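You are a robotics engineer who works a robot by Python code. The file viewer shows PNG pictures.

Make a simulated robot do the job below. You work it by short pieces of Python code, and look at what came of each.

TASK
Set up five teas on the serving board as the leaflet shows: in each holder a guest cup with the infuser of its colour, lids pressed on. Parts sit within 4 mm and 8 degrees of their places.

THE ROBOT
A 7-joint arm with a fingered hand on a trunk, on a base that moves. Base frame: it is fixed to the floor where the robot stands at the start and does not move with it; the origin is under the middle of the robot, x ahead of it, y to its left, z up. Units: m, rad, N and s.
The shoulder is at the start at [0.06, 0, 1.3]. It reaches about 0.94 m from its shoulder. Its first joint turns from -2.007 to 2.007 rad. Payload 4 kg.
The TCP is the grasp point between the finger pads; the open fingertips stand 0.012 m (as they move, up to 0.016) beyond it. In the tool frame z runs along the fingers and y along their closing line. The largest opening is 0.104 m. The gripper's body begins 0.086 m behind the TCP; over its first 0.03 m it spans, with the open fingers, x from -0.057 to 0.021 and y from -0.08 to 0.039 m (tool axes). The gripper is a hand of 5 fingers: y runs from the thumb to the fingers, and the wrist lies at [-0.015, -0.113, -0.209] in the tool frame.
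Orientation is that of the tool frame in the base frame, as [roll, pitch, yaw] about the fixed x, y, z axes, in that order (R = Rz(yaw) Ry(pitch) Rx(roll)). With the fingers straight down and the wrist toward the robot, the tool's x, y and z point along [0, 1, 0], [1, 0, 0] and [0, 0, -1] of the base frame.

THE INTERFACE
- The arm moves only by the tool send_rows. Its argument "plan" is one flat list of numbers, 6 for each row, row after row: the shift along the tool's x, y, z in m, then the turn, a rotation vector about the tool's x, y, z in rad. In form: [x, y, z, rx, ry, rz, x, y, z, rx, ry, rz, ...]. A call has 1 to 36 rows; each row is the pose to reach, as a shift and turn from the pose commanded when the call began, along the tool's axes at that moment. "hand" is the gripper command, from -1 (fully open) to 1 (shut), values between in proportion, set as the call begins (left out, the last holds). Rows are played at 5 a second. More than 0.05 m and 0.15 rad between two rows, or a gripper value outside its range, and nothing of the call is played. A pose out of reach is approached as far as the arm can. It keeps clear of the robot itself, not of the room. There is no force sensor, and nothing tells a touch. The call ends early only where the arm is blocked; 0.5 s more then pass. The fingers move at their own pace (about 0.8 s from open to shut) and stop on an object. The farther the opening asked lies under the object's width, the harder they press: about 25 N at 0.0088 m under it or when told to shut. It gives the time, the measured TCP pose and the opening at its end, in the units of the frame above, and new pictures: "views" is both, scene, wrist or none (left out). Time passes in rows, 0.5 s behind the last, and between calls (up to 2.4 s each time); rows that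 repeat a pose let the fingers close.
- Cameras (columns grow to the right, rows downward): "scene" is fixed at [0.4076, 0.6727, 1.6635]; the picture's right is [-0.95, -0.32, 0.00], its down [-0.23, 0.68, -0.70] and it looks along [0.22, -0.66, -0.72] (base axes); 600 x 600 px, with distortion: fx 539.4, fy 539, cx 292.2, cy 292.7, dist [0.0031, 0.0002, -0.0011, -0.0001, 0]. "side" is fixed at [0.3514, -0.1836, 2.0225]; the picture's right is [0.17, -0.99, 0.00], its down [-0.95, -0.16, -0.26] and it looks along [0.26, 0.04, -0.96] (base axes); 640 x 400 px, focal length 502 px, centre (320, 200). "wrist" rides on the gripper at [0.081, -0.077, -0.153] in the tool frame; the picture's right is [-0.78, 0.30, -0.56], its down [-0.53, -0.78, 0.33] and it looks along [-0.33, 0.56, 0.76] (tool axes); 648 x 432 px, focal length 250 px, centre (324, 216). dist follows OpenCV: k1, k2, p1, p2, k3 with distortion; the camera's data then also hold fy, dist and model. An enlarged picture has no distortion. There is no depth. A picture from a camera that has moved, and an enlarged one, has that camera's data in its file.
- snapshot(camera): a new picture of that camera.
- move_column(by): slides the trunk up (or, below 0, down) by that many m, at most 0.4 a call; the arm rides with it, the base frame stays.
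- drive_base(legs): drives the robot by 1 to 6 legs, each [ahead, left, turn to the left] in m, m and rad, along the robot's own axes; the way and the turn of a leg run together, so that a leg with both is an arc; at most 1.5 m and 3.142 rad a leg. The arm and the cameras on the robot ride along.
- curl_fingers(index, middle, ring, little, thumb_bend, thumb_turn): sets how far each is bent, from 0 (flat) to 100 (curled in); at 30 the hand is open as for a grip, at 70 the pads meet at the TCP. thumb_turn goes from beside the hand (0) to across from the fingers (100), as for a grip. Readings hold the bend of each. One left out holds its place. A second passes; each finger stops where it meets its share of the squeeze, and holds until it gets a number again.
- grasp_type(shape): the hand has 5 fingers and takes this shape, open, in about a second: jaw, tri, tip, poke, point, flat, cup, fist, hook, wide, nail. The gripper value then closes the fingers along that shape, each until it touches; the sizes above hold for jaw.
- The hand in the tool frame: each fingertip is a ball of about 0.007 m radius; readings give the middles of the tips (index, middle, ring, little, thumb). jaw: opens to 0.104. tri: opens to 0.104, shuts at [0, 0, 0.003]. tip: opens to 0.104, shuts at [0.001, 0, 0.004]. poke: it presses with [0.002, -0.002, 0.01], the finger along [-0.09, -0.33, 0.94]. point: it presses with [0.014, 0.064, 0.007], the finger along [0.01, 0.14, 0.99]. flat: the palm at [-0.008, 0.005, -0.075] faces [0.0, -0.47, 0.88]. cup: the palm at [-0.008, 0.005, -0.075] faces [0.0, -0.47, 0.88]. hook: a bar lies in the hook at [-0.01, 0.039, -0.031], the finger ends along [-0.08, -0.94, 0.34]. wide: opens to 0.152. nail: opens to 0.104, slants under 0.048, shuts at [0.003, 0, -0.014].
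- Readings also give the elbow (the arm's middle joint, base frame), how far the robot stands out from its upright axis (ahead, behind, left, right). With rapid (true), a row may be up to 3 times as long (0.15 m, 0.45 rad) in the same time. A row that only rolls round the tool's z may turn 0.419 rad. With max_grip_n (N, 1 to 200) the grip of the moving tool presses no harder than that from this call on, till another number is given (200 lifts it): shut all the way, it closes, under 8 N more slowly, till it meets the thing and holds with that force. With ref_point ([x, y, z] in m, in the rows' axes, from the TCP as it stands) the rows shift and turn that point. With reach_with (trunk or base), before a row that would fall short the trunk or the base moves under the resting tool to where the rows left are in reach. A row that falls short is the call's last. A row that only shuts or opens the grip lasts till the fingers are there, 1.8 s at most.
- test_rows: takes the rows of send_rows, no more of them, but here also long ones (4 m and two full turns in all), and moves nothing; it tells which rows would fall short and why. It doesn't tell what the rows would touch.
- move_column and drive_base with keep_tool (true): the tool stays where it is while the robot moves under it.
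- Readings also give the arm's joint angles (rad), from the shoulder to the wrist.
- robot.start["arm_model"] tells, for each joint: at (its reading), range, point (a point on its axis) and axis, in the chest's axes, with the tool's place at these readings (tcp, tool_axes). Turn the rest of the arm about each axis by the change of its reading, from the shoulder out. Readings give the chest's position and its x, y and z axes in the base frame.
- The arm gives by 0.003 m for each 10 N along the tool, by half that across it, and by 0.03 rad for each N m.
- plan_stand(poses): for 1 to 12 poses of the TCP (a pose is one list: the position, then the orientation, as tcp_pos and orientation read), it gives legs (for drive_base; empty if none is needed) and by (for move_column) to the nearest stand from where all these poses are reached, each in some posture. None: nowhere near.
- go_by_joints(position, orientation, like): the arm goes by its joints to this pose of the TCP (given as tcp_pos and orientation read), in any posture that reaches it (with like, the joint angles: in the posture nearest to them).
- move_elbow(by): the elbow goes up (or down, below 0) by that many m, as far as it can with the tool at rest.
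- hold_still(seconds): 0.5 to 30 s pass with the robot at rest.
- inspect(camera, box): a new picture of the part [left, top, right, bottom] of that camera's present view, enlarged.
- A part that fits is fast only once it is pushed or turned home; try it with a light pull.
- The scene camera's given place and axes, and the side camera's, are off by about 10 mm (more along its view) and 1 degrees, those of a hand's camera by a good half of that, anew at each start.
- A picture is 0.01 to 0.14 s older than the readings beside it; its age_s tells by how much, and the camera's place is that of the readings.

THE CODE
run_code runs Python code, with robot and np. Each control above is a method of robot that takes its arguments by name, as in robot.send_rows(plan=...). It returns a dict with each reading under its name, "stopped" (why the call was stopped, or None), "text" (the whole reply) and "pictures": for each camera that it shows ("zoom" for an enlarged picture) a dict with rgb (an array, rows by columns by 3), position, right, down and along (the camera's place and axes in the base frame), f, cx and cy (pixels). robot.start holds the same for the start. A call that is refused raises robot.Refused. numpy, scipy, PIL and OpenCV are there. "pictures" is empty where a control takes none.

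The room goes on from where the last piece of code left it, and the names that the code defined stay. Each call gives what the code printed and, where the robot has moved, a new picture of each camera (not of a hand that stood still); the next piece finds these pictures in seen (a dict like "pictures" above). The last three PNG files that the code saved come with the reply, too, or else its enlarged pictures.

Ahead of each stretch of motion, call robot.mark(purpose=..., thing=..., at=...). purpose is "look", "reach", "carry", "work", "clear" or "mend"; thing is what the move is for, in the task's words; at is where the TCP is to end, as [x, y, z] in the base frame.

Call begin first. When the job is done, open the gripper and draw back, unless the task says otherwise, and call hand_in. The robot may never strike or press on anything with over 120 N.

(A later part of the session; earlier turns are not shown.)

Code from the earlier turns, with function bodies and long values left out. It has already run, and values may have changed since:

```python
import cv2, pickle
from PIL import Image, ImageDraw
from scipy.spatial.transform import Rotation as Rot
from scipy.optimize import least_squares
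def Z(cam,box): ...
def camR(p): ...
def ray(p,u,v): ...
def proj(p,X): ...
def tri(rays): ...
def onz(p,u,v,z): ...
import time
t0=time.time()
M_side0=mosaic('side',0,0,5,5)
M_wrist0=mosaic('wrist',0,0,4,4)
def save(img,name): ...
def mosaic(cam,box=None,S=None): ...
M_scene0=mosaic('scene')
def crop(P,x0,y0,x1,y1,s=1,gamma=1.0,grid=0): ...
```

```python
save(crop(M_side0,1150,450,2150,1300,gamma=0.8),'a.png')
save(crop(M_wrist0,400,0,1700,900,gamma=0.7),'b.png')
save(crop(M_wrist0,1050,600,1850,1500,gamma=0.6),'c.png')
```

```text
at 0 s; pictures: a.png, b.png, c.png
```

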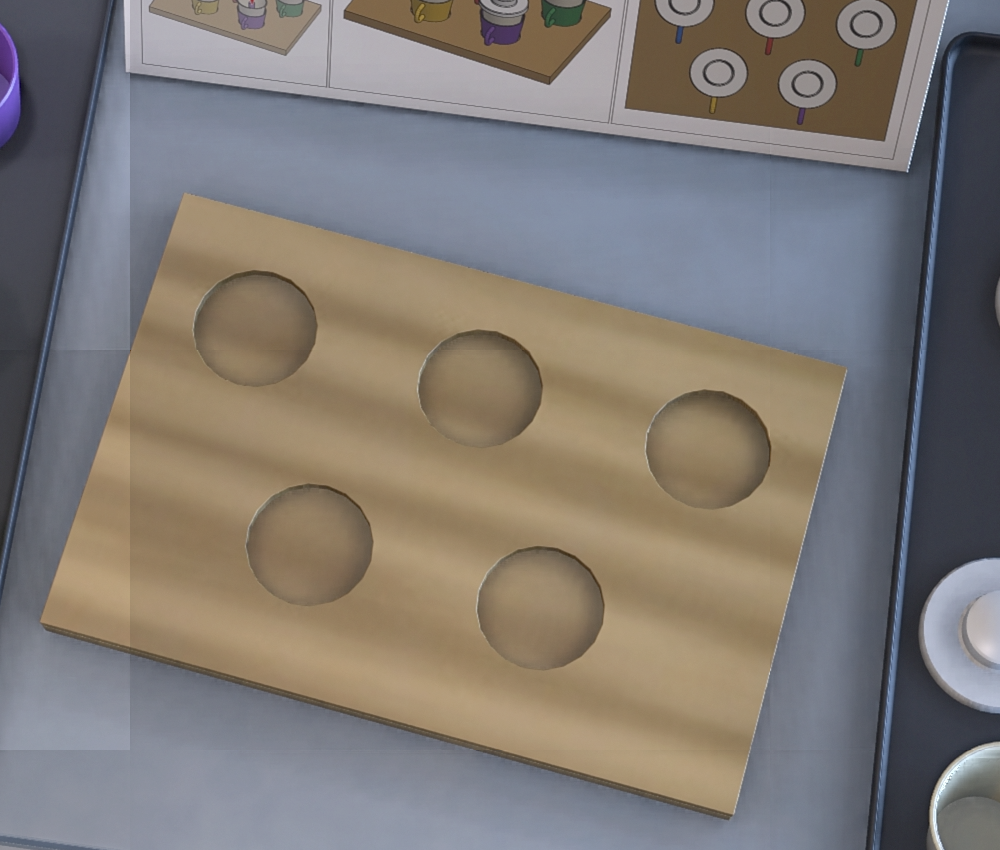

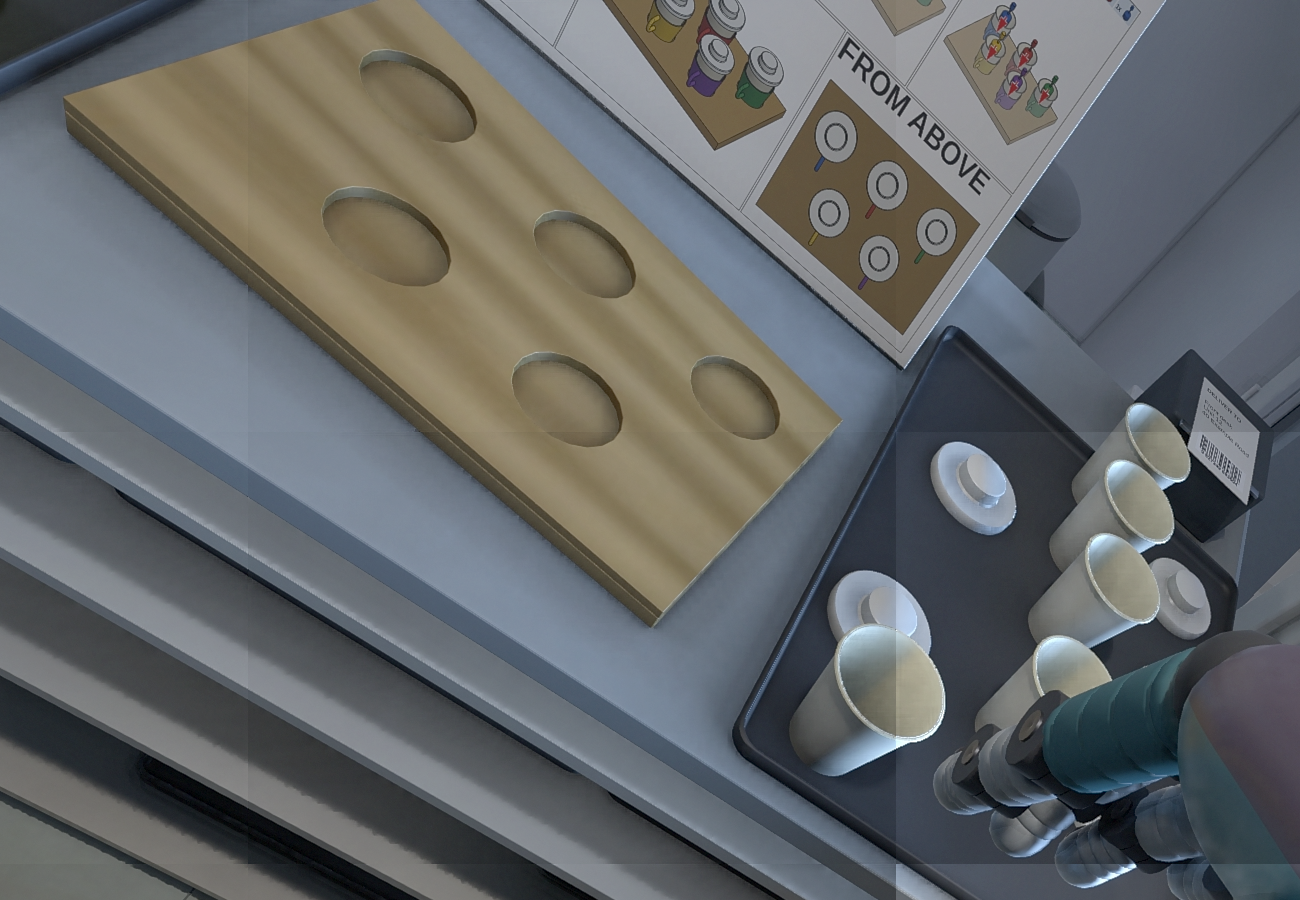

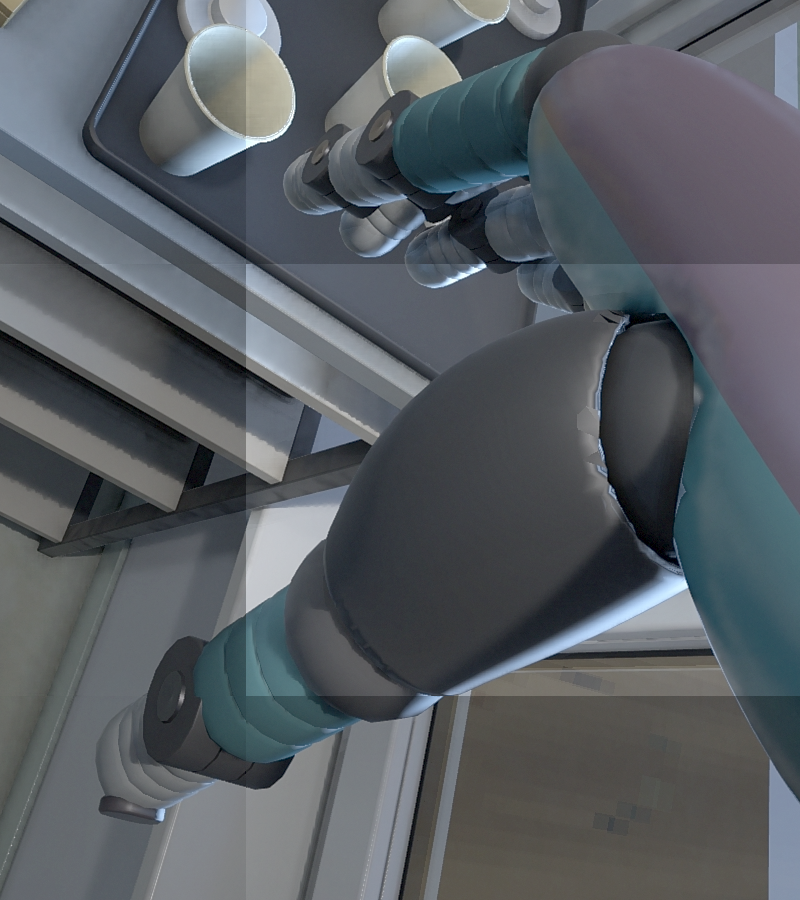

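```python
from scipy.ndimage import map_coordinates, gaussian_filter
def profile_edges(P,uv,nrm,half=5,sig=1.0,mode='grad',gamma=0.6):
    img=P['rgb'];H,W=img.shape[:2]
    t=np.arange(-half-3,half+3.01,0.25)
    tan=np.c_[-nrm[:,1],nrm[:,0]]
    prof=0
    for o in (-1.5,0,1.5):
        pp=uv[:,None,:]+nrm[:,None,:]*t[None,:,None]+tan[:,None,:]*o
        prof=prof+cv2.remap(img,(pp[...,0]-0.5).astype(np.float32),(pp[...,1]-0.5).astype(np.float32),cv2.INTER_LINEAR).astype(float)
    prof=255*(prof/3/255)**gamma
    from scipy.ndimage import gaussian_filter1d as g1
    d=g1(prof,sig*4,axis=1,order=1)*4
    if mode=='grad': s=np.linalg.norm(d,axis=2)
    elif mode=='fall': s=-d.sum(2)/1.73
    elif mode=='rise': s=d.sum(2)/1.73
    s=s[:,12:-12];tt=t[12:-12]
    k=s.argmax(1); st=s.max(1)
    ok=(k>0)&(k<len(tt)-1)&(uv[:,0]>8)&(uv[:,1]>8)&(uv[:,0]<W-8)&(uv[:,1]<H-8)
    return uv+nrm*tt[k][:,None],st*ok
def circ(c,r,n=72,a0=0,a1=2*np.pi):
    a=np.linspace(a0,a1,n,endpoint=False)
    return np.c_[c[0]+r*np.cos(a),c[1]+r*np.sin(a),np.full(n,c[2])]
def circ_uvn(P,c,r,n=72):
    uv=proj(P,circ(c,r,n)); t=np.roll(uv,-1,0)-np.roll(uv,1,0); t/=np.linalg.norm(t,axis=1)[:,None]
    nr=np.c_[t[:,1],-t[:,0]]
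    if np.sum(nr*(uv-uv.mean(0)))<0: nr=-nr
    return uv,nr
def plane_pts(P,uv,z):
    d=np.c_[(uv[:,0]-P['cx'])/P['f'],(uv[:,1]-P['cy'])/P['f'],np.ones(len(uv))]@camR(P)
    return P['position']+d*((z-P['position'][2])/d[:,2])[:,None]
def circ_res(P,uv,c,r):
    f=lambda q: np.linalg.norm(plane_pts(P,q,c[2])[:,:2]-np.array(c[:2]),axis=1)-r
    e=f(uv);gx=f(uv+[1,0])-e;gy=f(uv+[0,1])-e
    return e/np.hypot(gx,gy)
def fit_circle(P,c,r,halfs=(4,2.5,2),mode='grad',fixr=False,minst=2.0,mask=None):
    c=np.array(c,float)
    for h in halfs:
        uv,nr=circ_uvn(P,c,r)
        e,st=profile_edges(P,uv,nr,h,mode=mode)
        ok=st>minst
        if mask is not None: ok&=mask(e)
        e=e[ok]
        s=least_squares(lambda x:circ_res(P,e,[x[0],x[1],c[2]],r if fixr else x[2]),[c[0],c[1],r],loss='cauchy',f_scale=0.7,x_scale=1e-3)
        c[:2]=s.x[:2]
        if not fixr: r=s.x[2]
    res=circ_res(P,e,c,r)
    return c,r,e[np.abs(res)<1.5],np.median(np.abs(res))
def seed(P,bb,z):
    x0,x1,y0,y1=bb
    c=onz(P,(x0+x1)/2,(y0+y1)/2,z)
    def f(x):
        uv=proj(P,circ([x[0],x[1],z],x[2],180))
        return [uv[:,0].min()-x0,uv[:,0].max()-x1,uv[:,1].min()-y0,uv[:,1].max()-y1]
    s=least_squares(f,[c[0],c[1],0.03],x_scale=1e-3)
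    return np.array([s.x[0],s.x[1],z]),s.x[2]
def o(bb,dx,dy): return (bb[0]+dx,bb[1]+dx,bb[2]+dy,bb[3]+dy)
seeds={'scene':{},'side':{},'wrist':{}}
for k,b in dict(H_purple=(79,304,86,263),H_green=(424,657,241,434),H_yellow=(871,1103,236,429),H_red=(7,267,584,815)).items(): seeds['scene'][k]=o(b,600,1950)
seeds['scene']['H_blue']=o((947,1221,434,701),300,2400)
for k,b in dict(C_1=(76,237,73,161),C_2=(247,409,101,192),C_3=(437,601,125,216),C_4=(697,866,180,276),C_5=(851,1032,362,471)).items(): seeds['scene'][k]=o(b,1200,780)
for k,b in dict(P_green=(483,641,97,201),P_red=(340,508,281,398),P_blue=(179,357,489,622),P_purple=(654,821,256,372),P_yellow=(514,691,461,592)).items(): seeds['scene'][k]=o(b,1050,1320)
for k,b in dict(H_purple=(580,719,125,252),H_green=(474,620,353,486),H_yellow=(496,647,607,747),H_red=(225,368,211,341),H_blue=(56,205,580,720)).items(): seeds['side'][k]=o(b,450,330)
for k,b in dict(C_1=(409,558,38,173),C_2=(396,546,190,328),C_3=(392,546,360,504),C_4=(348,506,600,753),C_5=(79,241,762,921)).items(): seeds['side'][k]=o(b,2000,430)
for k,b in dict(P_blue=(193,318,270,387),P_red=(417,543,330,447),P_green=(645,771,390,509),P_yellow=(246,373,484,606),P_purple=(477,605,546,670)).items(): seeds['side'][k]=o(b,1150,450)
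for k,b in dict(P_blue=(360,476,49,142),P_red=(534,636,210,298),P_green=(691,779,356,439),P_yellow=(321,451,186,286),P_purple=(512,622,352,447),C_5=(834,945,625,742),C_3=(1085,1160,533,624),C_2=(1104,1174,460,546),C_1=(1125,1191,403,483)).items(): seeds['wrist'][k]=o(b,400,0)
M0={'scene':M_scene0,'side':M_side0,'wrist':M_wrist0}
zg={'H':0.855,'C':0.895,'P':0.818}
edges0={}
for cam in seeds:
    P=M0[cam];im=P['rgb'].copy()
    for k,bb in seeds[cam].items():
        c,r=seed(P,bb,zg[k[0]])
        c2,r2,e,med=fit_circle(P,c,r,halfs=(3,2,2),mode='grad' if k[0]=='P' else 'fall')
        edges0[cam,k]=e
        print(cam,k,c2,round(r,4),round(r2,4),len(e),round(med,2))
```

```text
scene H_purple [0.8917 0.1739 0.855 ] 0.0347 0.035 64 0.31
scene H_green [0.7608 0.1944 0.855 ] 0.0348 0.0348 62 0.33
scene H_yellow [0.6339 0.1509 0.855 ] 0.0349 0.0353 72 0.25
scene H_red [0.8133 0.3385 0.855 ] 0.0349 0.035 58 0.28
scene H_blue [0.6096 0.3649 0.855 ] 0.0349 0.0352 66 0.21
scene C_1 [ 0.9807 -0.4898  0.895 ] 0.0361 0.0361 65 0.48
scene C_2 [ 0.8996 -0.4926  0.895 ] 0.0361 0.0357 59 0.33
scene C_3 [ 0.8129 -0.4997  0.895 ] 0.036 0.0361 63 0.5
scene C_4 [ 0.692  -0.4923  0.895 ] 0.0363 0.0363 59 0.51
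scene C_5 [ 0.595 -0.382  0.895] 0.0361 0.0362 61 0.4
scene P_green [ 0.7711 -0.2426  0.818 ] 0.0316 0.0313 70 0.26
scene P_red [ 0.7827 -0.1236  0.818 ] 0.0315 0.0313 72 0.25
scene P_blue [ 0.7943 -0.0048  0.818 ] 0.0313 0.0314 70 0.25
scene P_purple [ 0.6754 -0.174   0.818 ] 0.0317 0.0313 72 0.25
scene P_yellow [ 0.6872 -0.0551  0.818 ] 0.0315 0.0313 72 0.26
side H_purple [0.8735 0.1643 0.855 ] 0.0353 0.0351 70 0.23
side H_green [0.7423 0.1873 0.855 ] 0.0357 0.035 72 0.24
side H_yellow [0.6148 0.1452 0.855 ] 0.0357 0.0352 71 0.25
side H_red [0.7961 0.3299 0.855 ] 0.0357 0.0351 70 0.19
side H_blue [0.5923 0.3588 0.855 ] 0.0355 0.0351 70 0.21
side C_1 [ 0.961  -0.5198  0.895 ] 0.0363 0.0361 67 0.25
side C_2 [ 0.8788 -0.5197  0.895 ] 0.0359 0.0362 67 0.25
side C_3 [ 0.7911 -0.5255  0.895 ] 0.0361 0.0362 69 0.23
side C_4 [ 0.6693 -0.5158  0.895 ] 0.0362 0.0363 71 0.25
side C_5 [ 0.5725 -0.403   0.895 ] 0.0364 0.0363 72 0.24
side P_blue [ 0.7744 -0.0109  0.818 ] 0.0318 0.0313 72 0.25
side P_red [ 0.7618 -0.1293  0.818 ] 0.0316 0.0313 72 0.25
side P_green [ 0.7493 -0.2477  0.818 ] 0.0315 0.0313 72 0.25
side P_yellow [ 0.6666 -0.0592  0.818 ] 0.0316 0.0314 72 0.24
side P_purple [ 0.6539 -0.1776  0.818 ] 0.0316 0.0314 72 0.25
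wrist P_blue [ 0.8035 -0.0088  0.818 ] 0.0323 0.0322 62 0.26
wrist P_red [ 0.7897 -0.1304  0.818 ] 0.0326 0.0323 67 0.25
wrist P_green [ 0.7757 -0.2521  0.818 ] 0.0322 0.0324 72 0.25
wrist P_yellow [ 0.6904 -0.0578  0.818 ] 0.0326 0.0322 69 0.26
wrist P_purple [ 0.6764 -0.179   0.818 ] 0.0323 0.0323 70 0.25
wrist C_5 [ 0.5772 -0.4073  0.895 ] 0.0363 0.0368 54 0.37
wrist C_3 [ 0.8009 -0.536   0.895 ] 0.0372 0.0373 67 0.51
wrist C_2 [ 0.8923 -0.5321  0.895 ] 0.0378 0.0376 59 0.57
wrist C_1 [ 0.9785 -0.5343  0.895 ] 0.0379 0.0377 70 0.56
at 0 s; pictures: none, as the robot has not moved
```

```python
def Rof(r): return Rot.from_euler('xyz',r['orientation']).as_matrix()
def tips_w(r): return np.array(r['tcp_pos'])+np.array(r['fingertips'])@Rof(r).T
def corr(P,d):
    # d: shift (3, camera axes) and turn (3, camera axes)
    R=camR(P); R2=Rot.from_rotvec(d[3:6]).as_matrix().T@R
    Q=dict(P);Q['position']=np.array(P['position'])+R.T@d[:3];Q['right'],Q['down'],Q['along']=R2
    return Q
def draw_balls(P,X,rad=0.007,pad=60,s=2,gamma=0.6,idx=None):
    X=np.atleast_2d(X);uv=proj(P,X);dep=(X-P['position'])@camR(P)[2]
    x0,y0=np.maximum(uv.min(0)-pad,0).astype(int);x1,y1=(uv.max(0)+pad).astype(int)
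    im=crop(P,x0,y0,x1,y1,s,gamma,grid=50)
    for i,(q,d) in enumerate(zip(uv,dep)):
        cv2.circle(im,(int(((q[0]-x0)*s-0.5)*16),int(((q[1]-y0)*s-0.5)*16)),int(rad/d*P['f']*s*16),(255,60,60),1,cv2.LINE_AA,4)
    return im,(x0,y0),uv
T0=tips_w(robot.start)
for n,cam in zip('abc',('scene','side','wrist')):
    X=T0[:4] if cam=='side' else T0
    im,org,uv=draw_balls(M0[cam],X,s=2 if cam!='side' else 3,pad=70);save(im,n+'.png');print(cam,org,uv)
```

```text
scene (np.int64(2920), np.int64(599)) [[2990.7813  804.1212]
 [2990.882   781.8971]
 [2999.1857  743.1364]
 [3025.1609  669.2683]
 [3376.6913  850.3321]]
side (np.int64(2014), np.int64(1774)) [[2084.9769 1844.0788]
 [2132.4172 1850.1712]
 [2188.6312 1861.6828]
 [2245.1531 1880.6571]]
wrist (np.int64(1118), np.int64(733)) [[1353.4319  803.8143]
 [1406.7326  842.638 ]
 [1477.9526  880.0326]
 [1585.6085  895.28  ]
 [1188.0201 1386.8224]]
at 0 s; pictures: a.png, b.png, c.png
```

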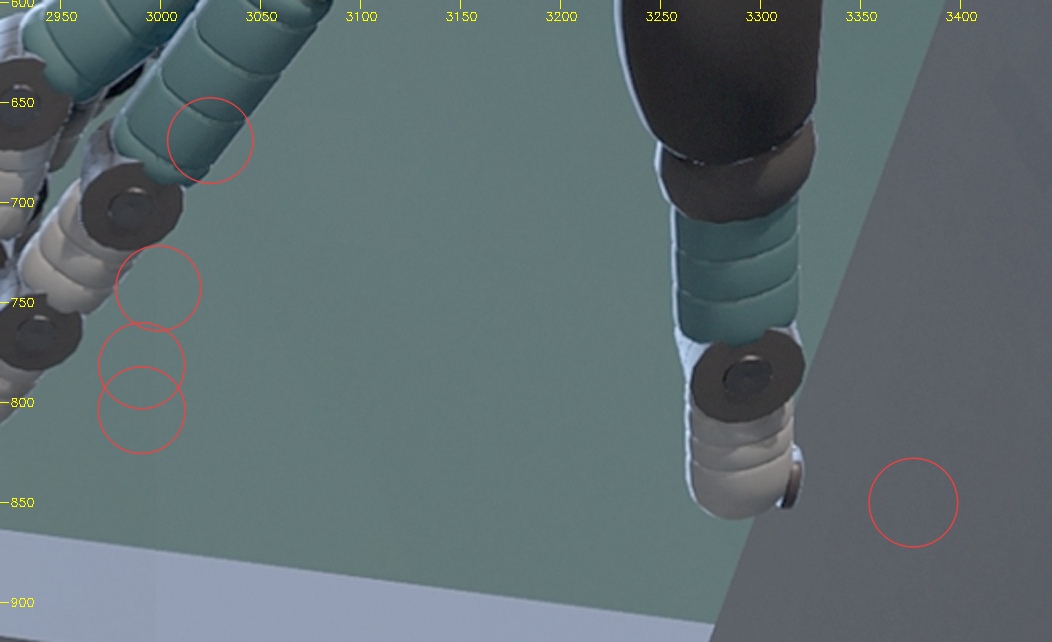

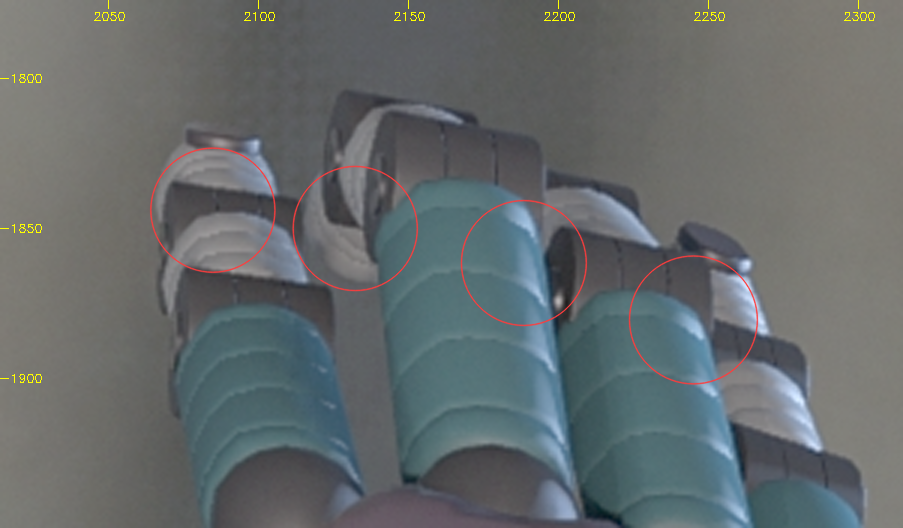

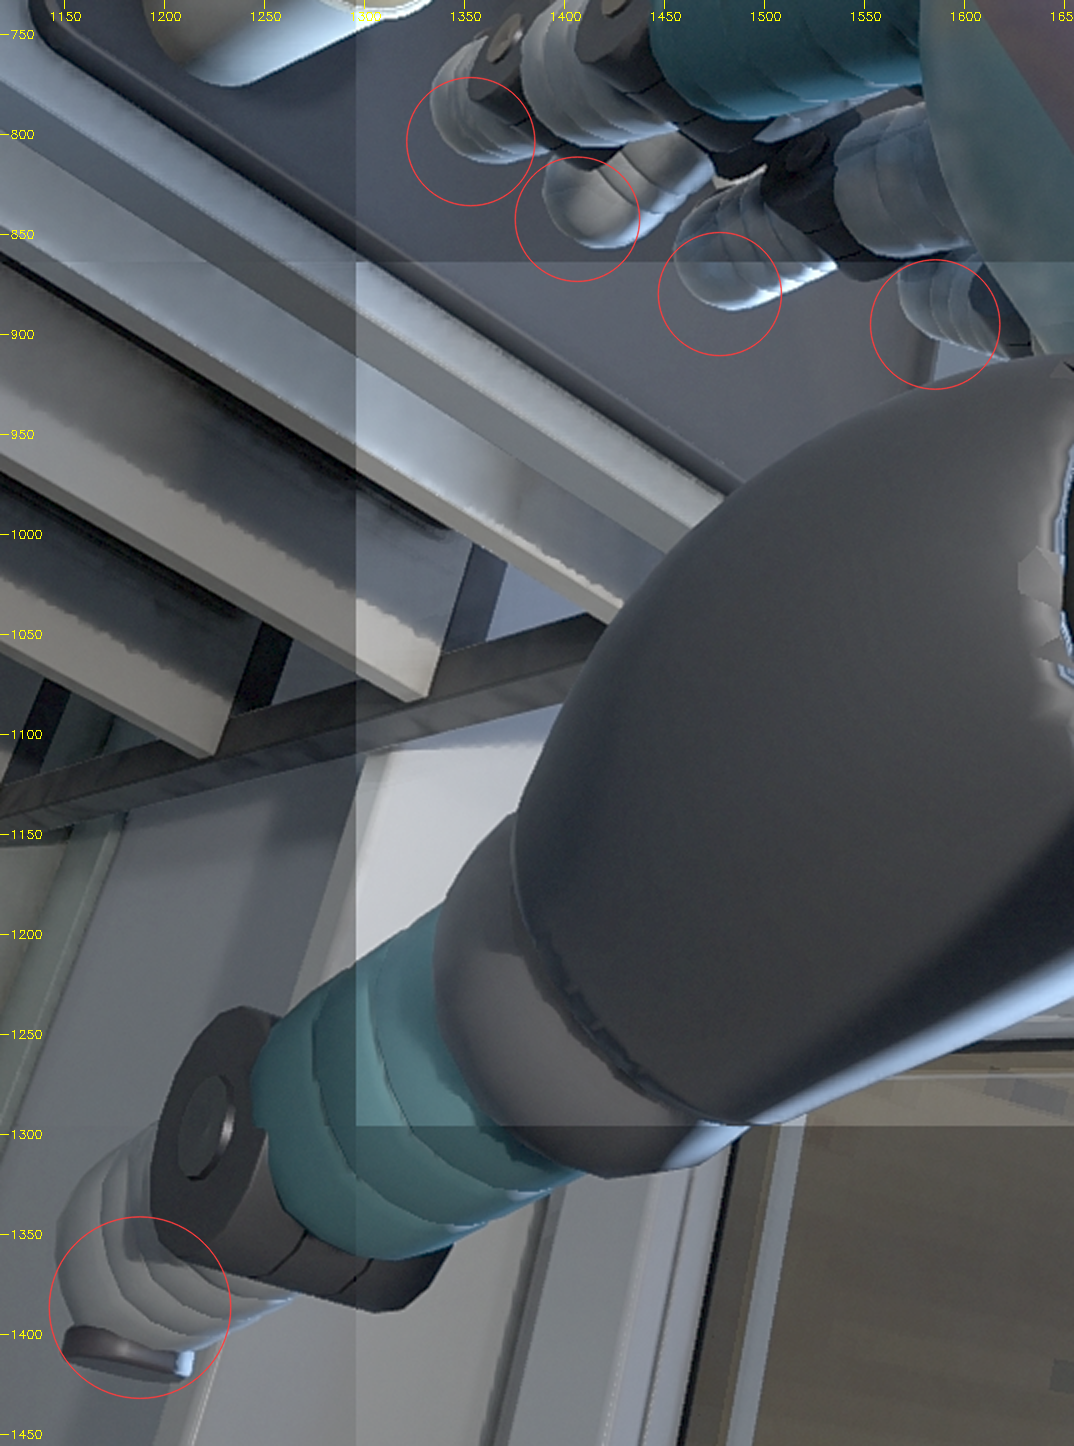

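```python
def strip(P): return {k:v for k,v in P.items() if k!='rgb'}
# observation store
views={'scene0':strip(M_scene0),'side0':strip(M_side0),'wrist0':strip(M_wrist0)}
obs_circ=[(cam+'0',k,e[::2]) for (cam,k),e in edges0.items()]
obs_pt=[('scene0','B_BR',(1540,1348)),('scene0','B_FR',(2079,1497)),('scene0','B_FL',(1707,2156)),('scene0','B_BL',(1081,1934)),
('side0','B_BL',(1335,643)),('side0','B_BR',(1997,819)),('side0','B_FR',(1884,1265)),('side0','B_FL',(1191,1073)),
('wrist0','B_FL',(464,97)),('wrist0','B_FR',(1061,615)),('wrist0','B_BR',(1241,421))]
obs_fix=[('scene0',T0[4],(3289,835),4),('scene0',T0[0],(2909,794),4),('side0',T0[0],(2086.5,1838),4),('side0',T0[1],(2136,1848),4),('side0',T0[3],(2250,1872),4),
('wrist0',T0[0],(1362,785),5),('wrist0',T0[1],(1418,828),5),('wrist0',T0[2],(1484,858),5),('wrist0',T0[3],(1597,873),5),('wrist0',T0[4],(1193,1358),7)]
par={}
for c in ('scene','side','wrist'): par['cam_'+c]=np.zeros(6)
for (cam,k),e in edges0.items():
    if k not in par: par[k]=plane_pts(M0[cam],e,zg[k[0]]).mean(0)[:2]
par.update(z_H=np.array([.855]),z_C=np.array([.895]),z_P=np.array([.818]),r_H=np.array([.035]),r_C=np.array([.036]),r_P=np.array([.0313]))
par.update(B_BL=np.array([.85,.04]),B_BR=np.array([.82,-.31]),B_FR=np.array([.58,-.285]),B_FL=np.array([.616,.066]))
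def vcam(p,v):
    V=views[v];Q=corr(V,p['cam_'+V['cam']])
    if 'v_'+v in p: Q=corr(Q,p['v_'+v])
    return Q
def zof(p,k): return p['z_'+k][0] if 'z_'+k in p else p['z_'+{'B':'P'}.get(k.split('_')[0],k.split('_')[0])][0]
def BA(verbose=True):
    global par,cov,pidx
    for v,V in views.items():
        if V['cam']=='wrist' and 'v_'+v not in par: par['v_'+v]=np.zeros(6)
    keys=list(par);pidx={};n=0
    for k in keys: pidx[k]=slice(n,n+len(par[k]));n+=len(par[k])
    x0=np.concatenate([par[k] for k in keys])
    def res(x,detail=False):
        p={k:x[pidx[k]] for k in keys};C={v:vcam(p,v) for v in views};out=[];lab=[]
        for v,k,e in obs_circ:
            t=k.split('_')[0]
            out.append(circ_res(C[v],e,[*p[k],zof(p,k)],p['r_'+t][0])/(0.6*np.sqrt(max(len(e),8)/8)));lab.append((v,k))
        for v,k,uv in obs_pt:
            X=p[k] if len(p[k])==3 else np.array([*p[k],zof(p,k)])
            out.append((proj(C[v],X)[0]-uv)/1.2);lab.append((v,k))
        for v,X,uv,s in obs_fix:
            out.append((proj(C[v],X)[0]-uv)/s);lab.append((v,'fix'))
        for c,sp,sr in (('scene',0.008,0.012),('side',0.008,0.012),('wrist',0.004,0.007)):
            out.append(p['cam_'+c]/np.array([sp,sp,sp*1.6,sr,sr,sr]));lab.append((c,'prior'))
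        for k in keys:
            if k.startswith('v_'): out.append(p[k]/np.array([.0006]*3+[.002]*3));lab.append((k,'prior'))
        if detail: return out,lab
        return np.concatenate(out)
    s=least_squares(res,x0,x_scale=1e-3,loss='soft_l1',f_scale=2)
    par={k:s.x[pidx[k]].copy() for k in keys}
    cov=np.linalg.pinv(s.jac.T@s.jac);sd=np.sqrt(np.diag(cov))
    if verbose:
        print('cost',s.cost,len(s.fun))
        for k in keys: print(k,par[k],'+-',sd[pidx[k]])
        out,lab=res(s.x,True)
        for r_,l in zip(out,lab):
            if np.sqrt(np.mean(r_**2))>1.0: print('  big',l,np.round(r_[:6],1))
BA()
```

```text
cost 107.92373420852932 1390
cam_scene [ 0.0091 -0.0012 -0.0075  0.0008  0.0072  0.0201] +- [0.005  0.0025 0.0061 0.0007 0.0032 0.0033]
cam_side [ 0.0014  0.0018 -0.0082  0.0051  0.      0.0117] +- [0.0016 0.0023 0.0047 0.0013 0.0016 0.0044]
cam_wrist [ 0.0009  0.0026  0.0002 -0.0065 -0.0136 -0.0022] +- [0.0008 0.001  0.0014 0.0031 0.0026 0.0038]
H_purple [0.8828 0.1634] +- [0.0042 0.004 ]
H_green [0.7507 0.1874] +- [0.0036 0.0038]
H_yellow [0.6218 0.1467] +- [0.003  0.0033]
H_red [0.8068 0.331 ] +- [0.0043 0.0046]
H_blue [0.6017 0.3621] +- [0.0037 0.0044]
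C_1 [ 0.97   -0.5304] +- [0.0041 0.0032]
C_2 [ 0.8861 -0.5297] +- [0.0037 0.0028]
C_3 [ 0.7966 -0.5344] +- [0.0032 0.0025]
C_4 [ 0.6725 -0.5229] +- [0.0025 0.002 ]
C_5 [ 0.5754 -0.4071] +- [0.0018 0.0014]
P_green [ 0.7519 -0.2499] +- [0.0028 0.0022]
P_red [ 0.7659 -0.1311] +- [0.003  0.0025]
P_blue [ 0.7801 -0.0123] +- [0.0033 0.003 ]
P_purple [ 0.6569 -0.1785] +- [0.0023 0.002 ]
P_yellow [ 0.6711 -0.0597] +- [0.0026 0.0024]
z_H [0.8579] +- [0.002]
z_C [0.8828] +- [0.0019]
z_P [0.8224] +- [0.0022]
r_H [0.0353] +- [0.0002]
r_C [0.037] +- [0.0002]
r_P [0.0315] +- [0.0002]
B_BL [0.8483 0.0376] +- [0.0037 0.0034]
B_BR [ 0.8055 -0.3136] +- [0.0031 0.0023]
B_FR [ 0.5688 -0.2862] +- [0.0018 0.0014]
B_FL [0.6106 0.0656] +- [0.0027 0.0028]
v_wrist0 [ 0.      0.0001  0.     -0.0005 -0.0008 -0.0002] +- [0.0006 0.0006 0.0006 0.002  0.002  0.0019]
  big ('scene0', 'H_green') [ 0.4 -0.9 -1.1 -1.3 -1.3 -1.4]
  big ('wrist0', 'B_FR') [ 1.4 -1.8]
at 0 s; pictures: none, as the robot has not moved
```

```python
def cal(P): 
    return corr(P,par['cam_'+P['cam']])
Sc,Sd,Wr=cal(M_scene0),cal(M_side0),corr(cal(M_wrist0),par['v_wrist0'])
def T2(a,b): return tri([ray(Sc,*a),ray(Sd,*b)])
# infuser knob tops
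inf_px={'blue':((1795,2480),(862,1151)),'red':((1089,2610),(753,779)),'yellow':((967,2797),(639,748)),'purple':((578,2930),(560,586)),'green':((387,2483),(811,396))}
for k,(a,b) in inf_px.items(): print(k,T2(a,b))
print('L1',T2((1502,1166),(2229,742)));print('L2',T2((1885.5,1264.5),(2155,1078)))
print('board bottom FL',onz(Sc,1707,2156,par['z_P'][0]))
def zalong(P,xy,uv):
    s=least_squares(lambda z:proj(P,[*xy,z[0]])[0]-uv,[0.8],x_scale=1e-3);return s.x[0],s.fun
print(zalong(Sc,par['B_FL'],(1707,2187)),zalong(Sc,par['B_BL'],(1089,1968)),zalong(Wr,par['B_FL'],(467,129)))
# silhouettes of bodies of revolution
def sil(P,xy,prof,n=90):
    # prof: list of (r,z); outline of the convex hull
    uv=np.vstack([proj(P,circ([*xy,z],r,n)) for r,z in prof]).astype(np.float32)
    return cv2.convexHull(uv)[:,0].astype(float)
def overlay(P,items,pad=25,s=2,gamma=0.7):
    cs=[proj(P,c) for c in items];al=np.vstack(cs)
    x0,y0=np.maximum(al.min(0)-pad,0).astype(int);x1,y1=(al.max(0)+pad).astype(int)
    im=crop(P,x0,y0,x1,y1,s,gamma)
    for c in cs:
        for q in c: cv2.circle(im,(int(((q[0]-x0)*s-0.5)*16),int(((q[1]-y0)*s-0.5)*16)),12,(255,255,0) ,-1,cv2.LINE_AA,4)
    return im
def hcat(ims):
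    H=max(i.shape[0] for i in ims)
    return np.hstack([np.pad(i,((0,H-i.shape[0]),(0,4),(0,0))) for i in ims])
def vcat(ims):
    W=max(i.shape[1] for i in ims)
    return np.vstack([np.pad(i,((0,4),(0,W-i.shape[1]),(0,0))) for i in ims])
def rev(xy,prof,n=48): return [circ([*xy,z],r,n) for r,z in prof]
Hp=[(0.0353,0.8579),(0.0305,0.808)];Cp=[(0.037,0.8828),(0.025,0.808)]
save(vcat([hcat([overlay(P,rev(par['H_'+k],Hp)) for k in('yellow','red')]) for P in (Sc,Sd)]),'a.png')
save(vcat([hcat([overlay(P,rev(par['C_'+k],Cp)) for k in('3','5')]) for P in (Sc,Sd,Wr)]),'b.png')
```

```text
blue (array([0.5391, 0.2016, 0.8694]), [np.float64(0.0004566333088506852), np.float64(0.00045663330885059784)])
red (array([0.7127, 0.2981, 0.8708]), [np.float64(0.0003605518524759294), np.float64(0.0003605518524759406)])
yellow (array([0.7195, 0.3576, 0.8713]), [np.float64(0.00032198846111099395), np.float64(0.0003219884611110108)])
purple (array([0.798 , 0.4195, 0.8713]), [np.float64(0.0004338646531427764), np.float64(0.00043386465314282493)])
green (array([0.9211, 0.3202, 0.8712]), [np.float64(0.00016729726536160583), np.float64(0.00016729726536142715)])
L1 (array([ 0.8643, -0.4261,  0.8255]), [np.float64(1.4542805351854206e-05), np.float64(1.4542805351820957e-05)])
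L2 (array([ 0.6821, -0.4062,  0.8251]), [np.float64(0.00018379552525204), np.float64(0.00018379552525190498)])
board bottom FL [0.6104 0.0661 0.8224]
(np.float64(0.8049150238526074), array([ 0.8528, -0.0268])) (np.float64(0.804134106283225), array([ 0.3906, -0.0935])) (np.float64(0.8056814799203829), array([-0.5334,  0.0571]))
at 0 s; pictures: a.png, b.png
```

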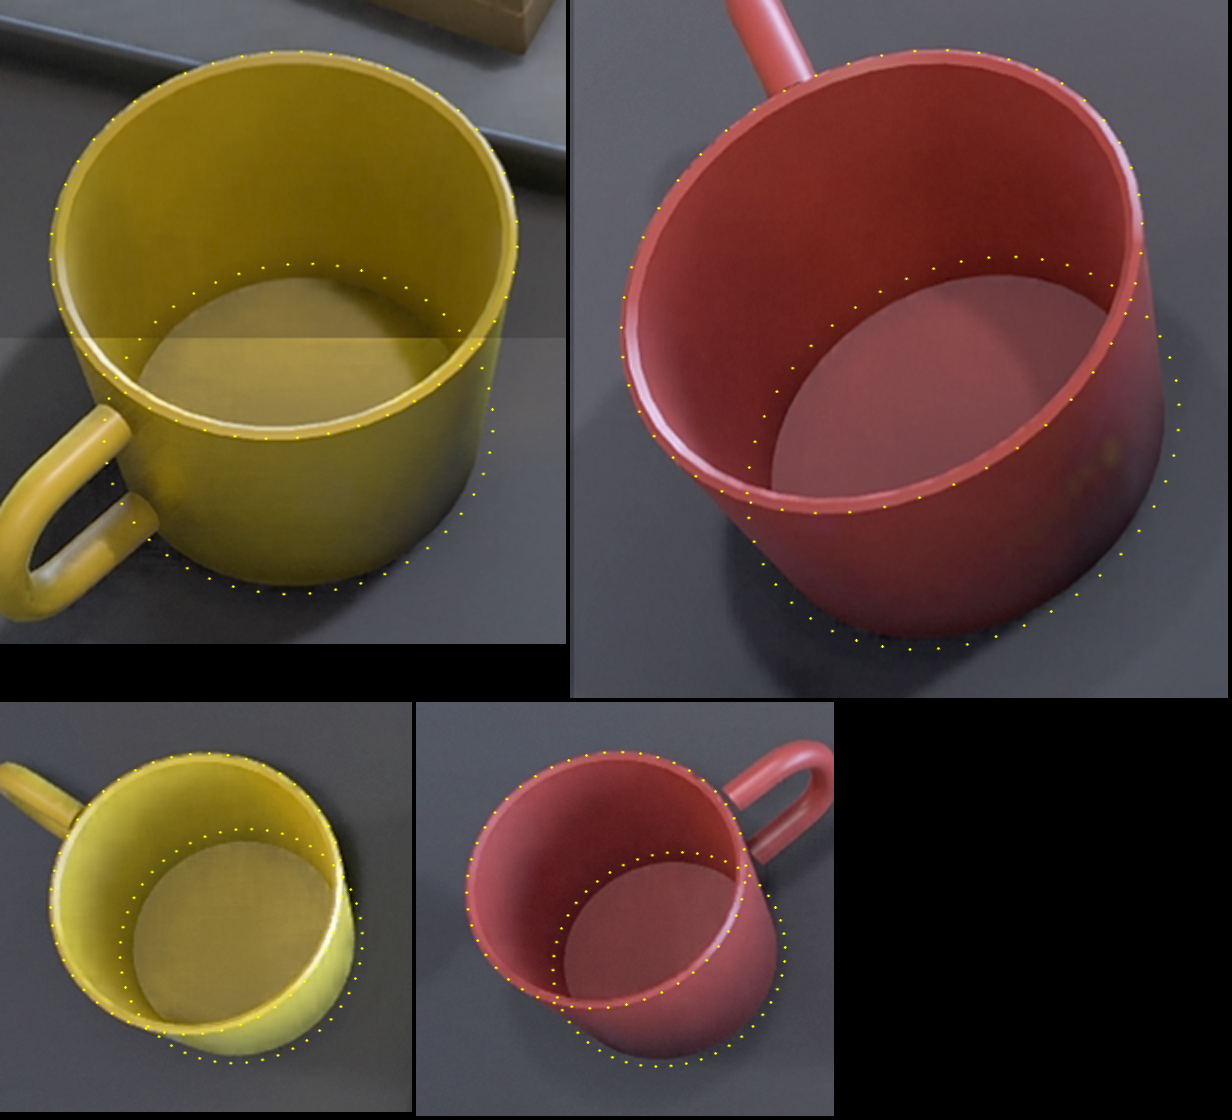

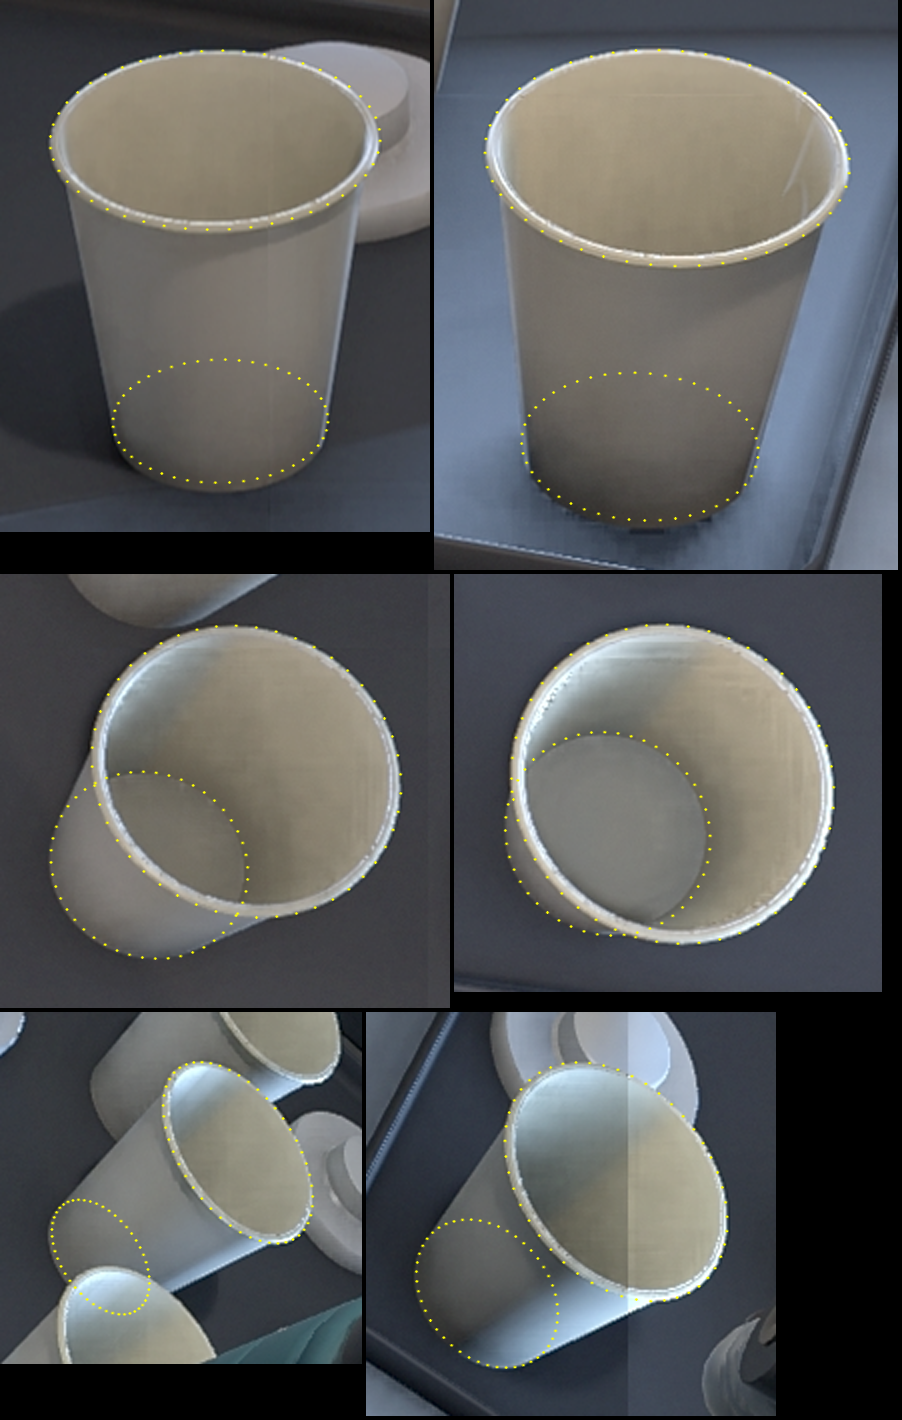

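```python
INF={k:T2(a,b)[0][:2] for k,(a,b) in inf_px.items()}
Ip=[(0.0078,0.870),(0.0078,0.855),(0.017,0.834),(0.017,0.808)]
save(vcat([hcat([overlay(P,rev(INF[k],Ip,24),s=3) for k in('blue','red','green')]) for P in (Sc,Sd)]),'a.png')
LID={'1':np.array([.8643,-.4261]),'2':np.array([.6821,-.4062])}
Lp=[(0.0185,0.8253),(0.0185,0.814),(0.039,0.814),(0.039,0.806)]
save(vcat([hcat([overlay(P,rev(LID[k],Lp,36),s=3) for k in('1','2')]) for P in (Sc,Sd,Wr)]),'b.png')
save(hcat([overlay(P,rev(par['P_yellow'],[(0.0315,.8224),(0.0315,.8164)],36),s=3) for P in (Sc,Wr)]),'c.png')
```

```text
at 0 s; pictures: a.png, b.png, c.png
```

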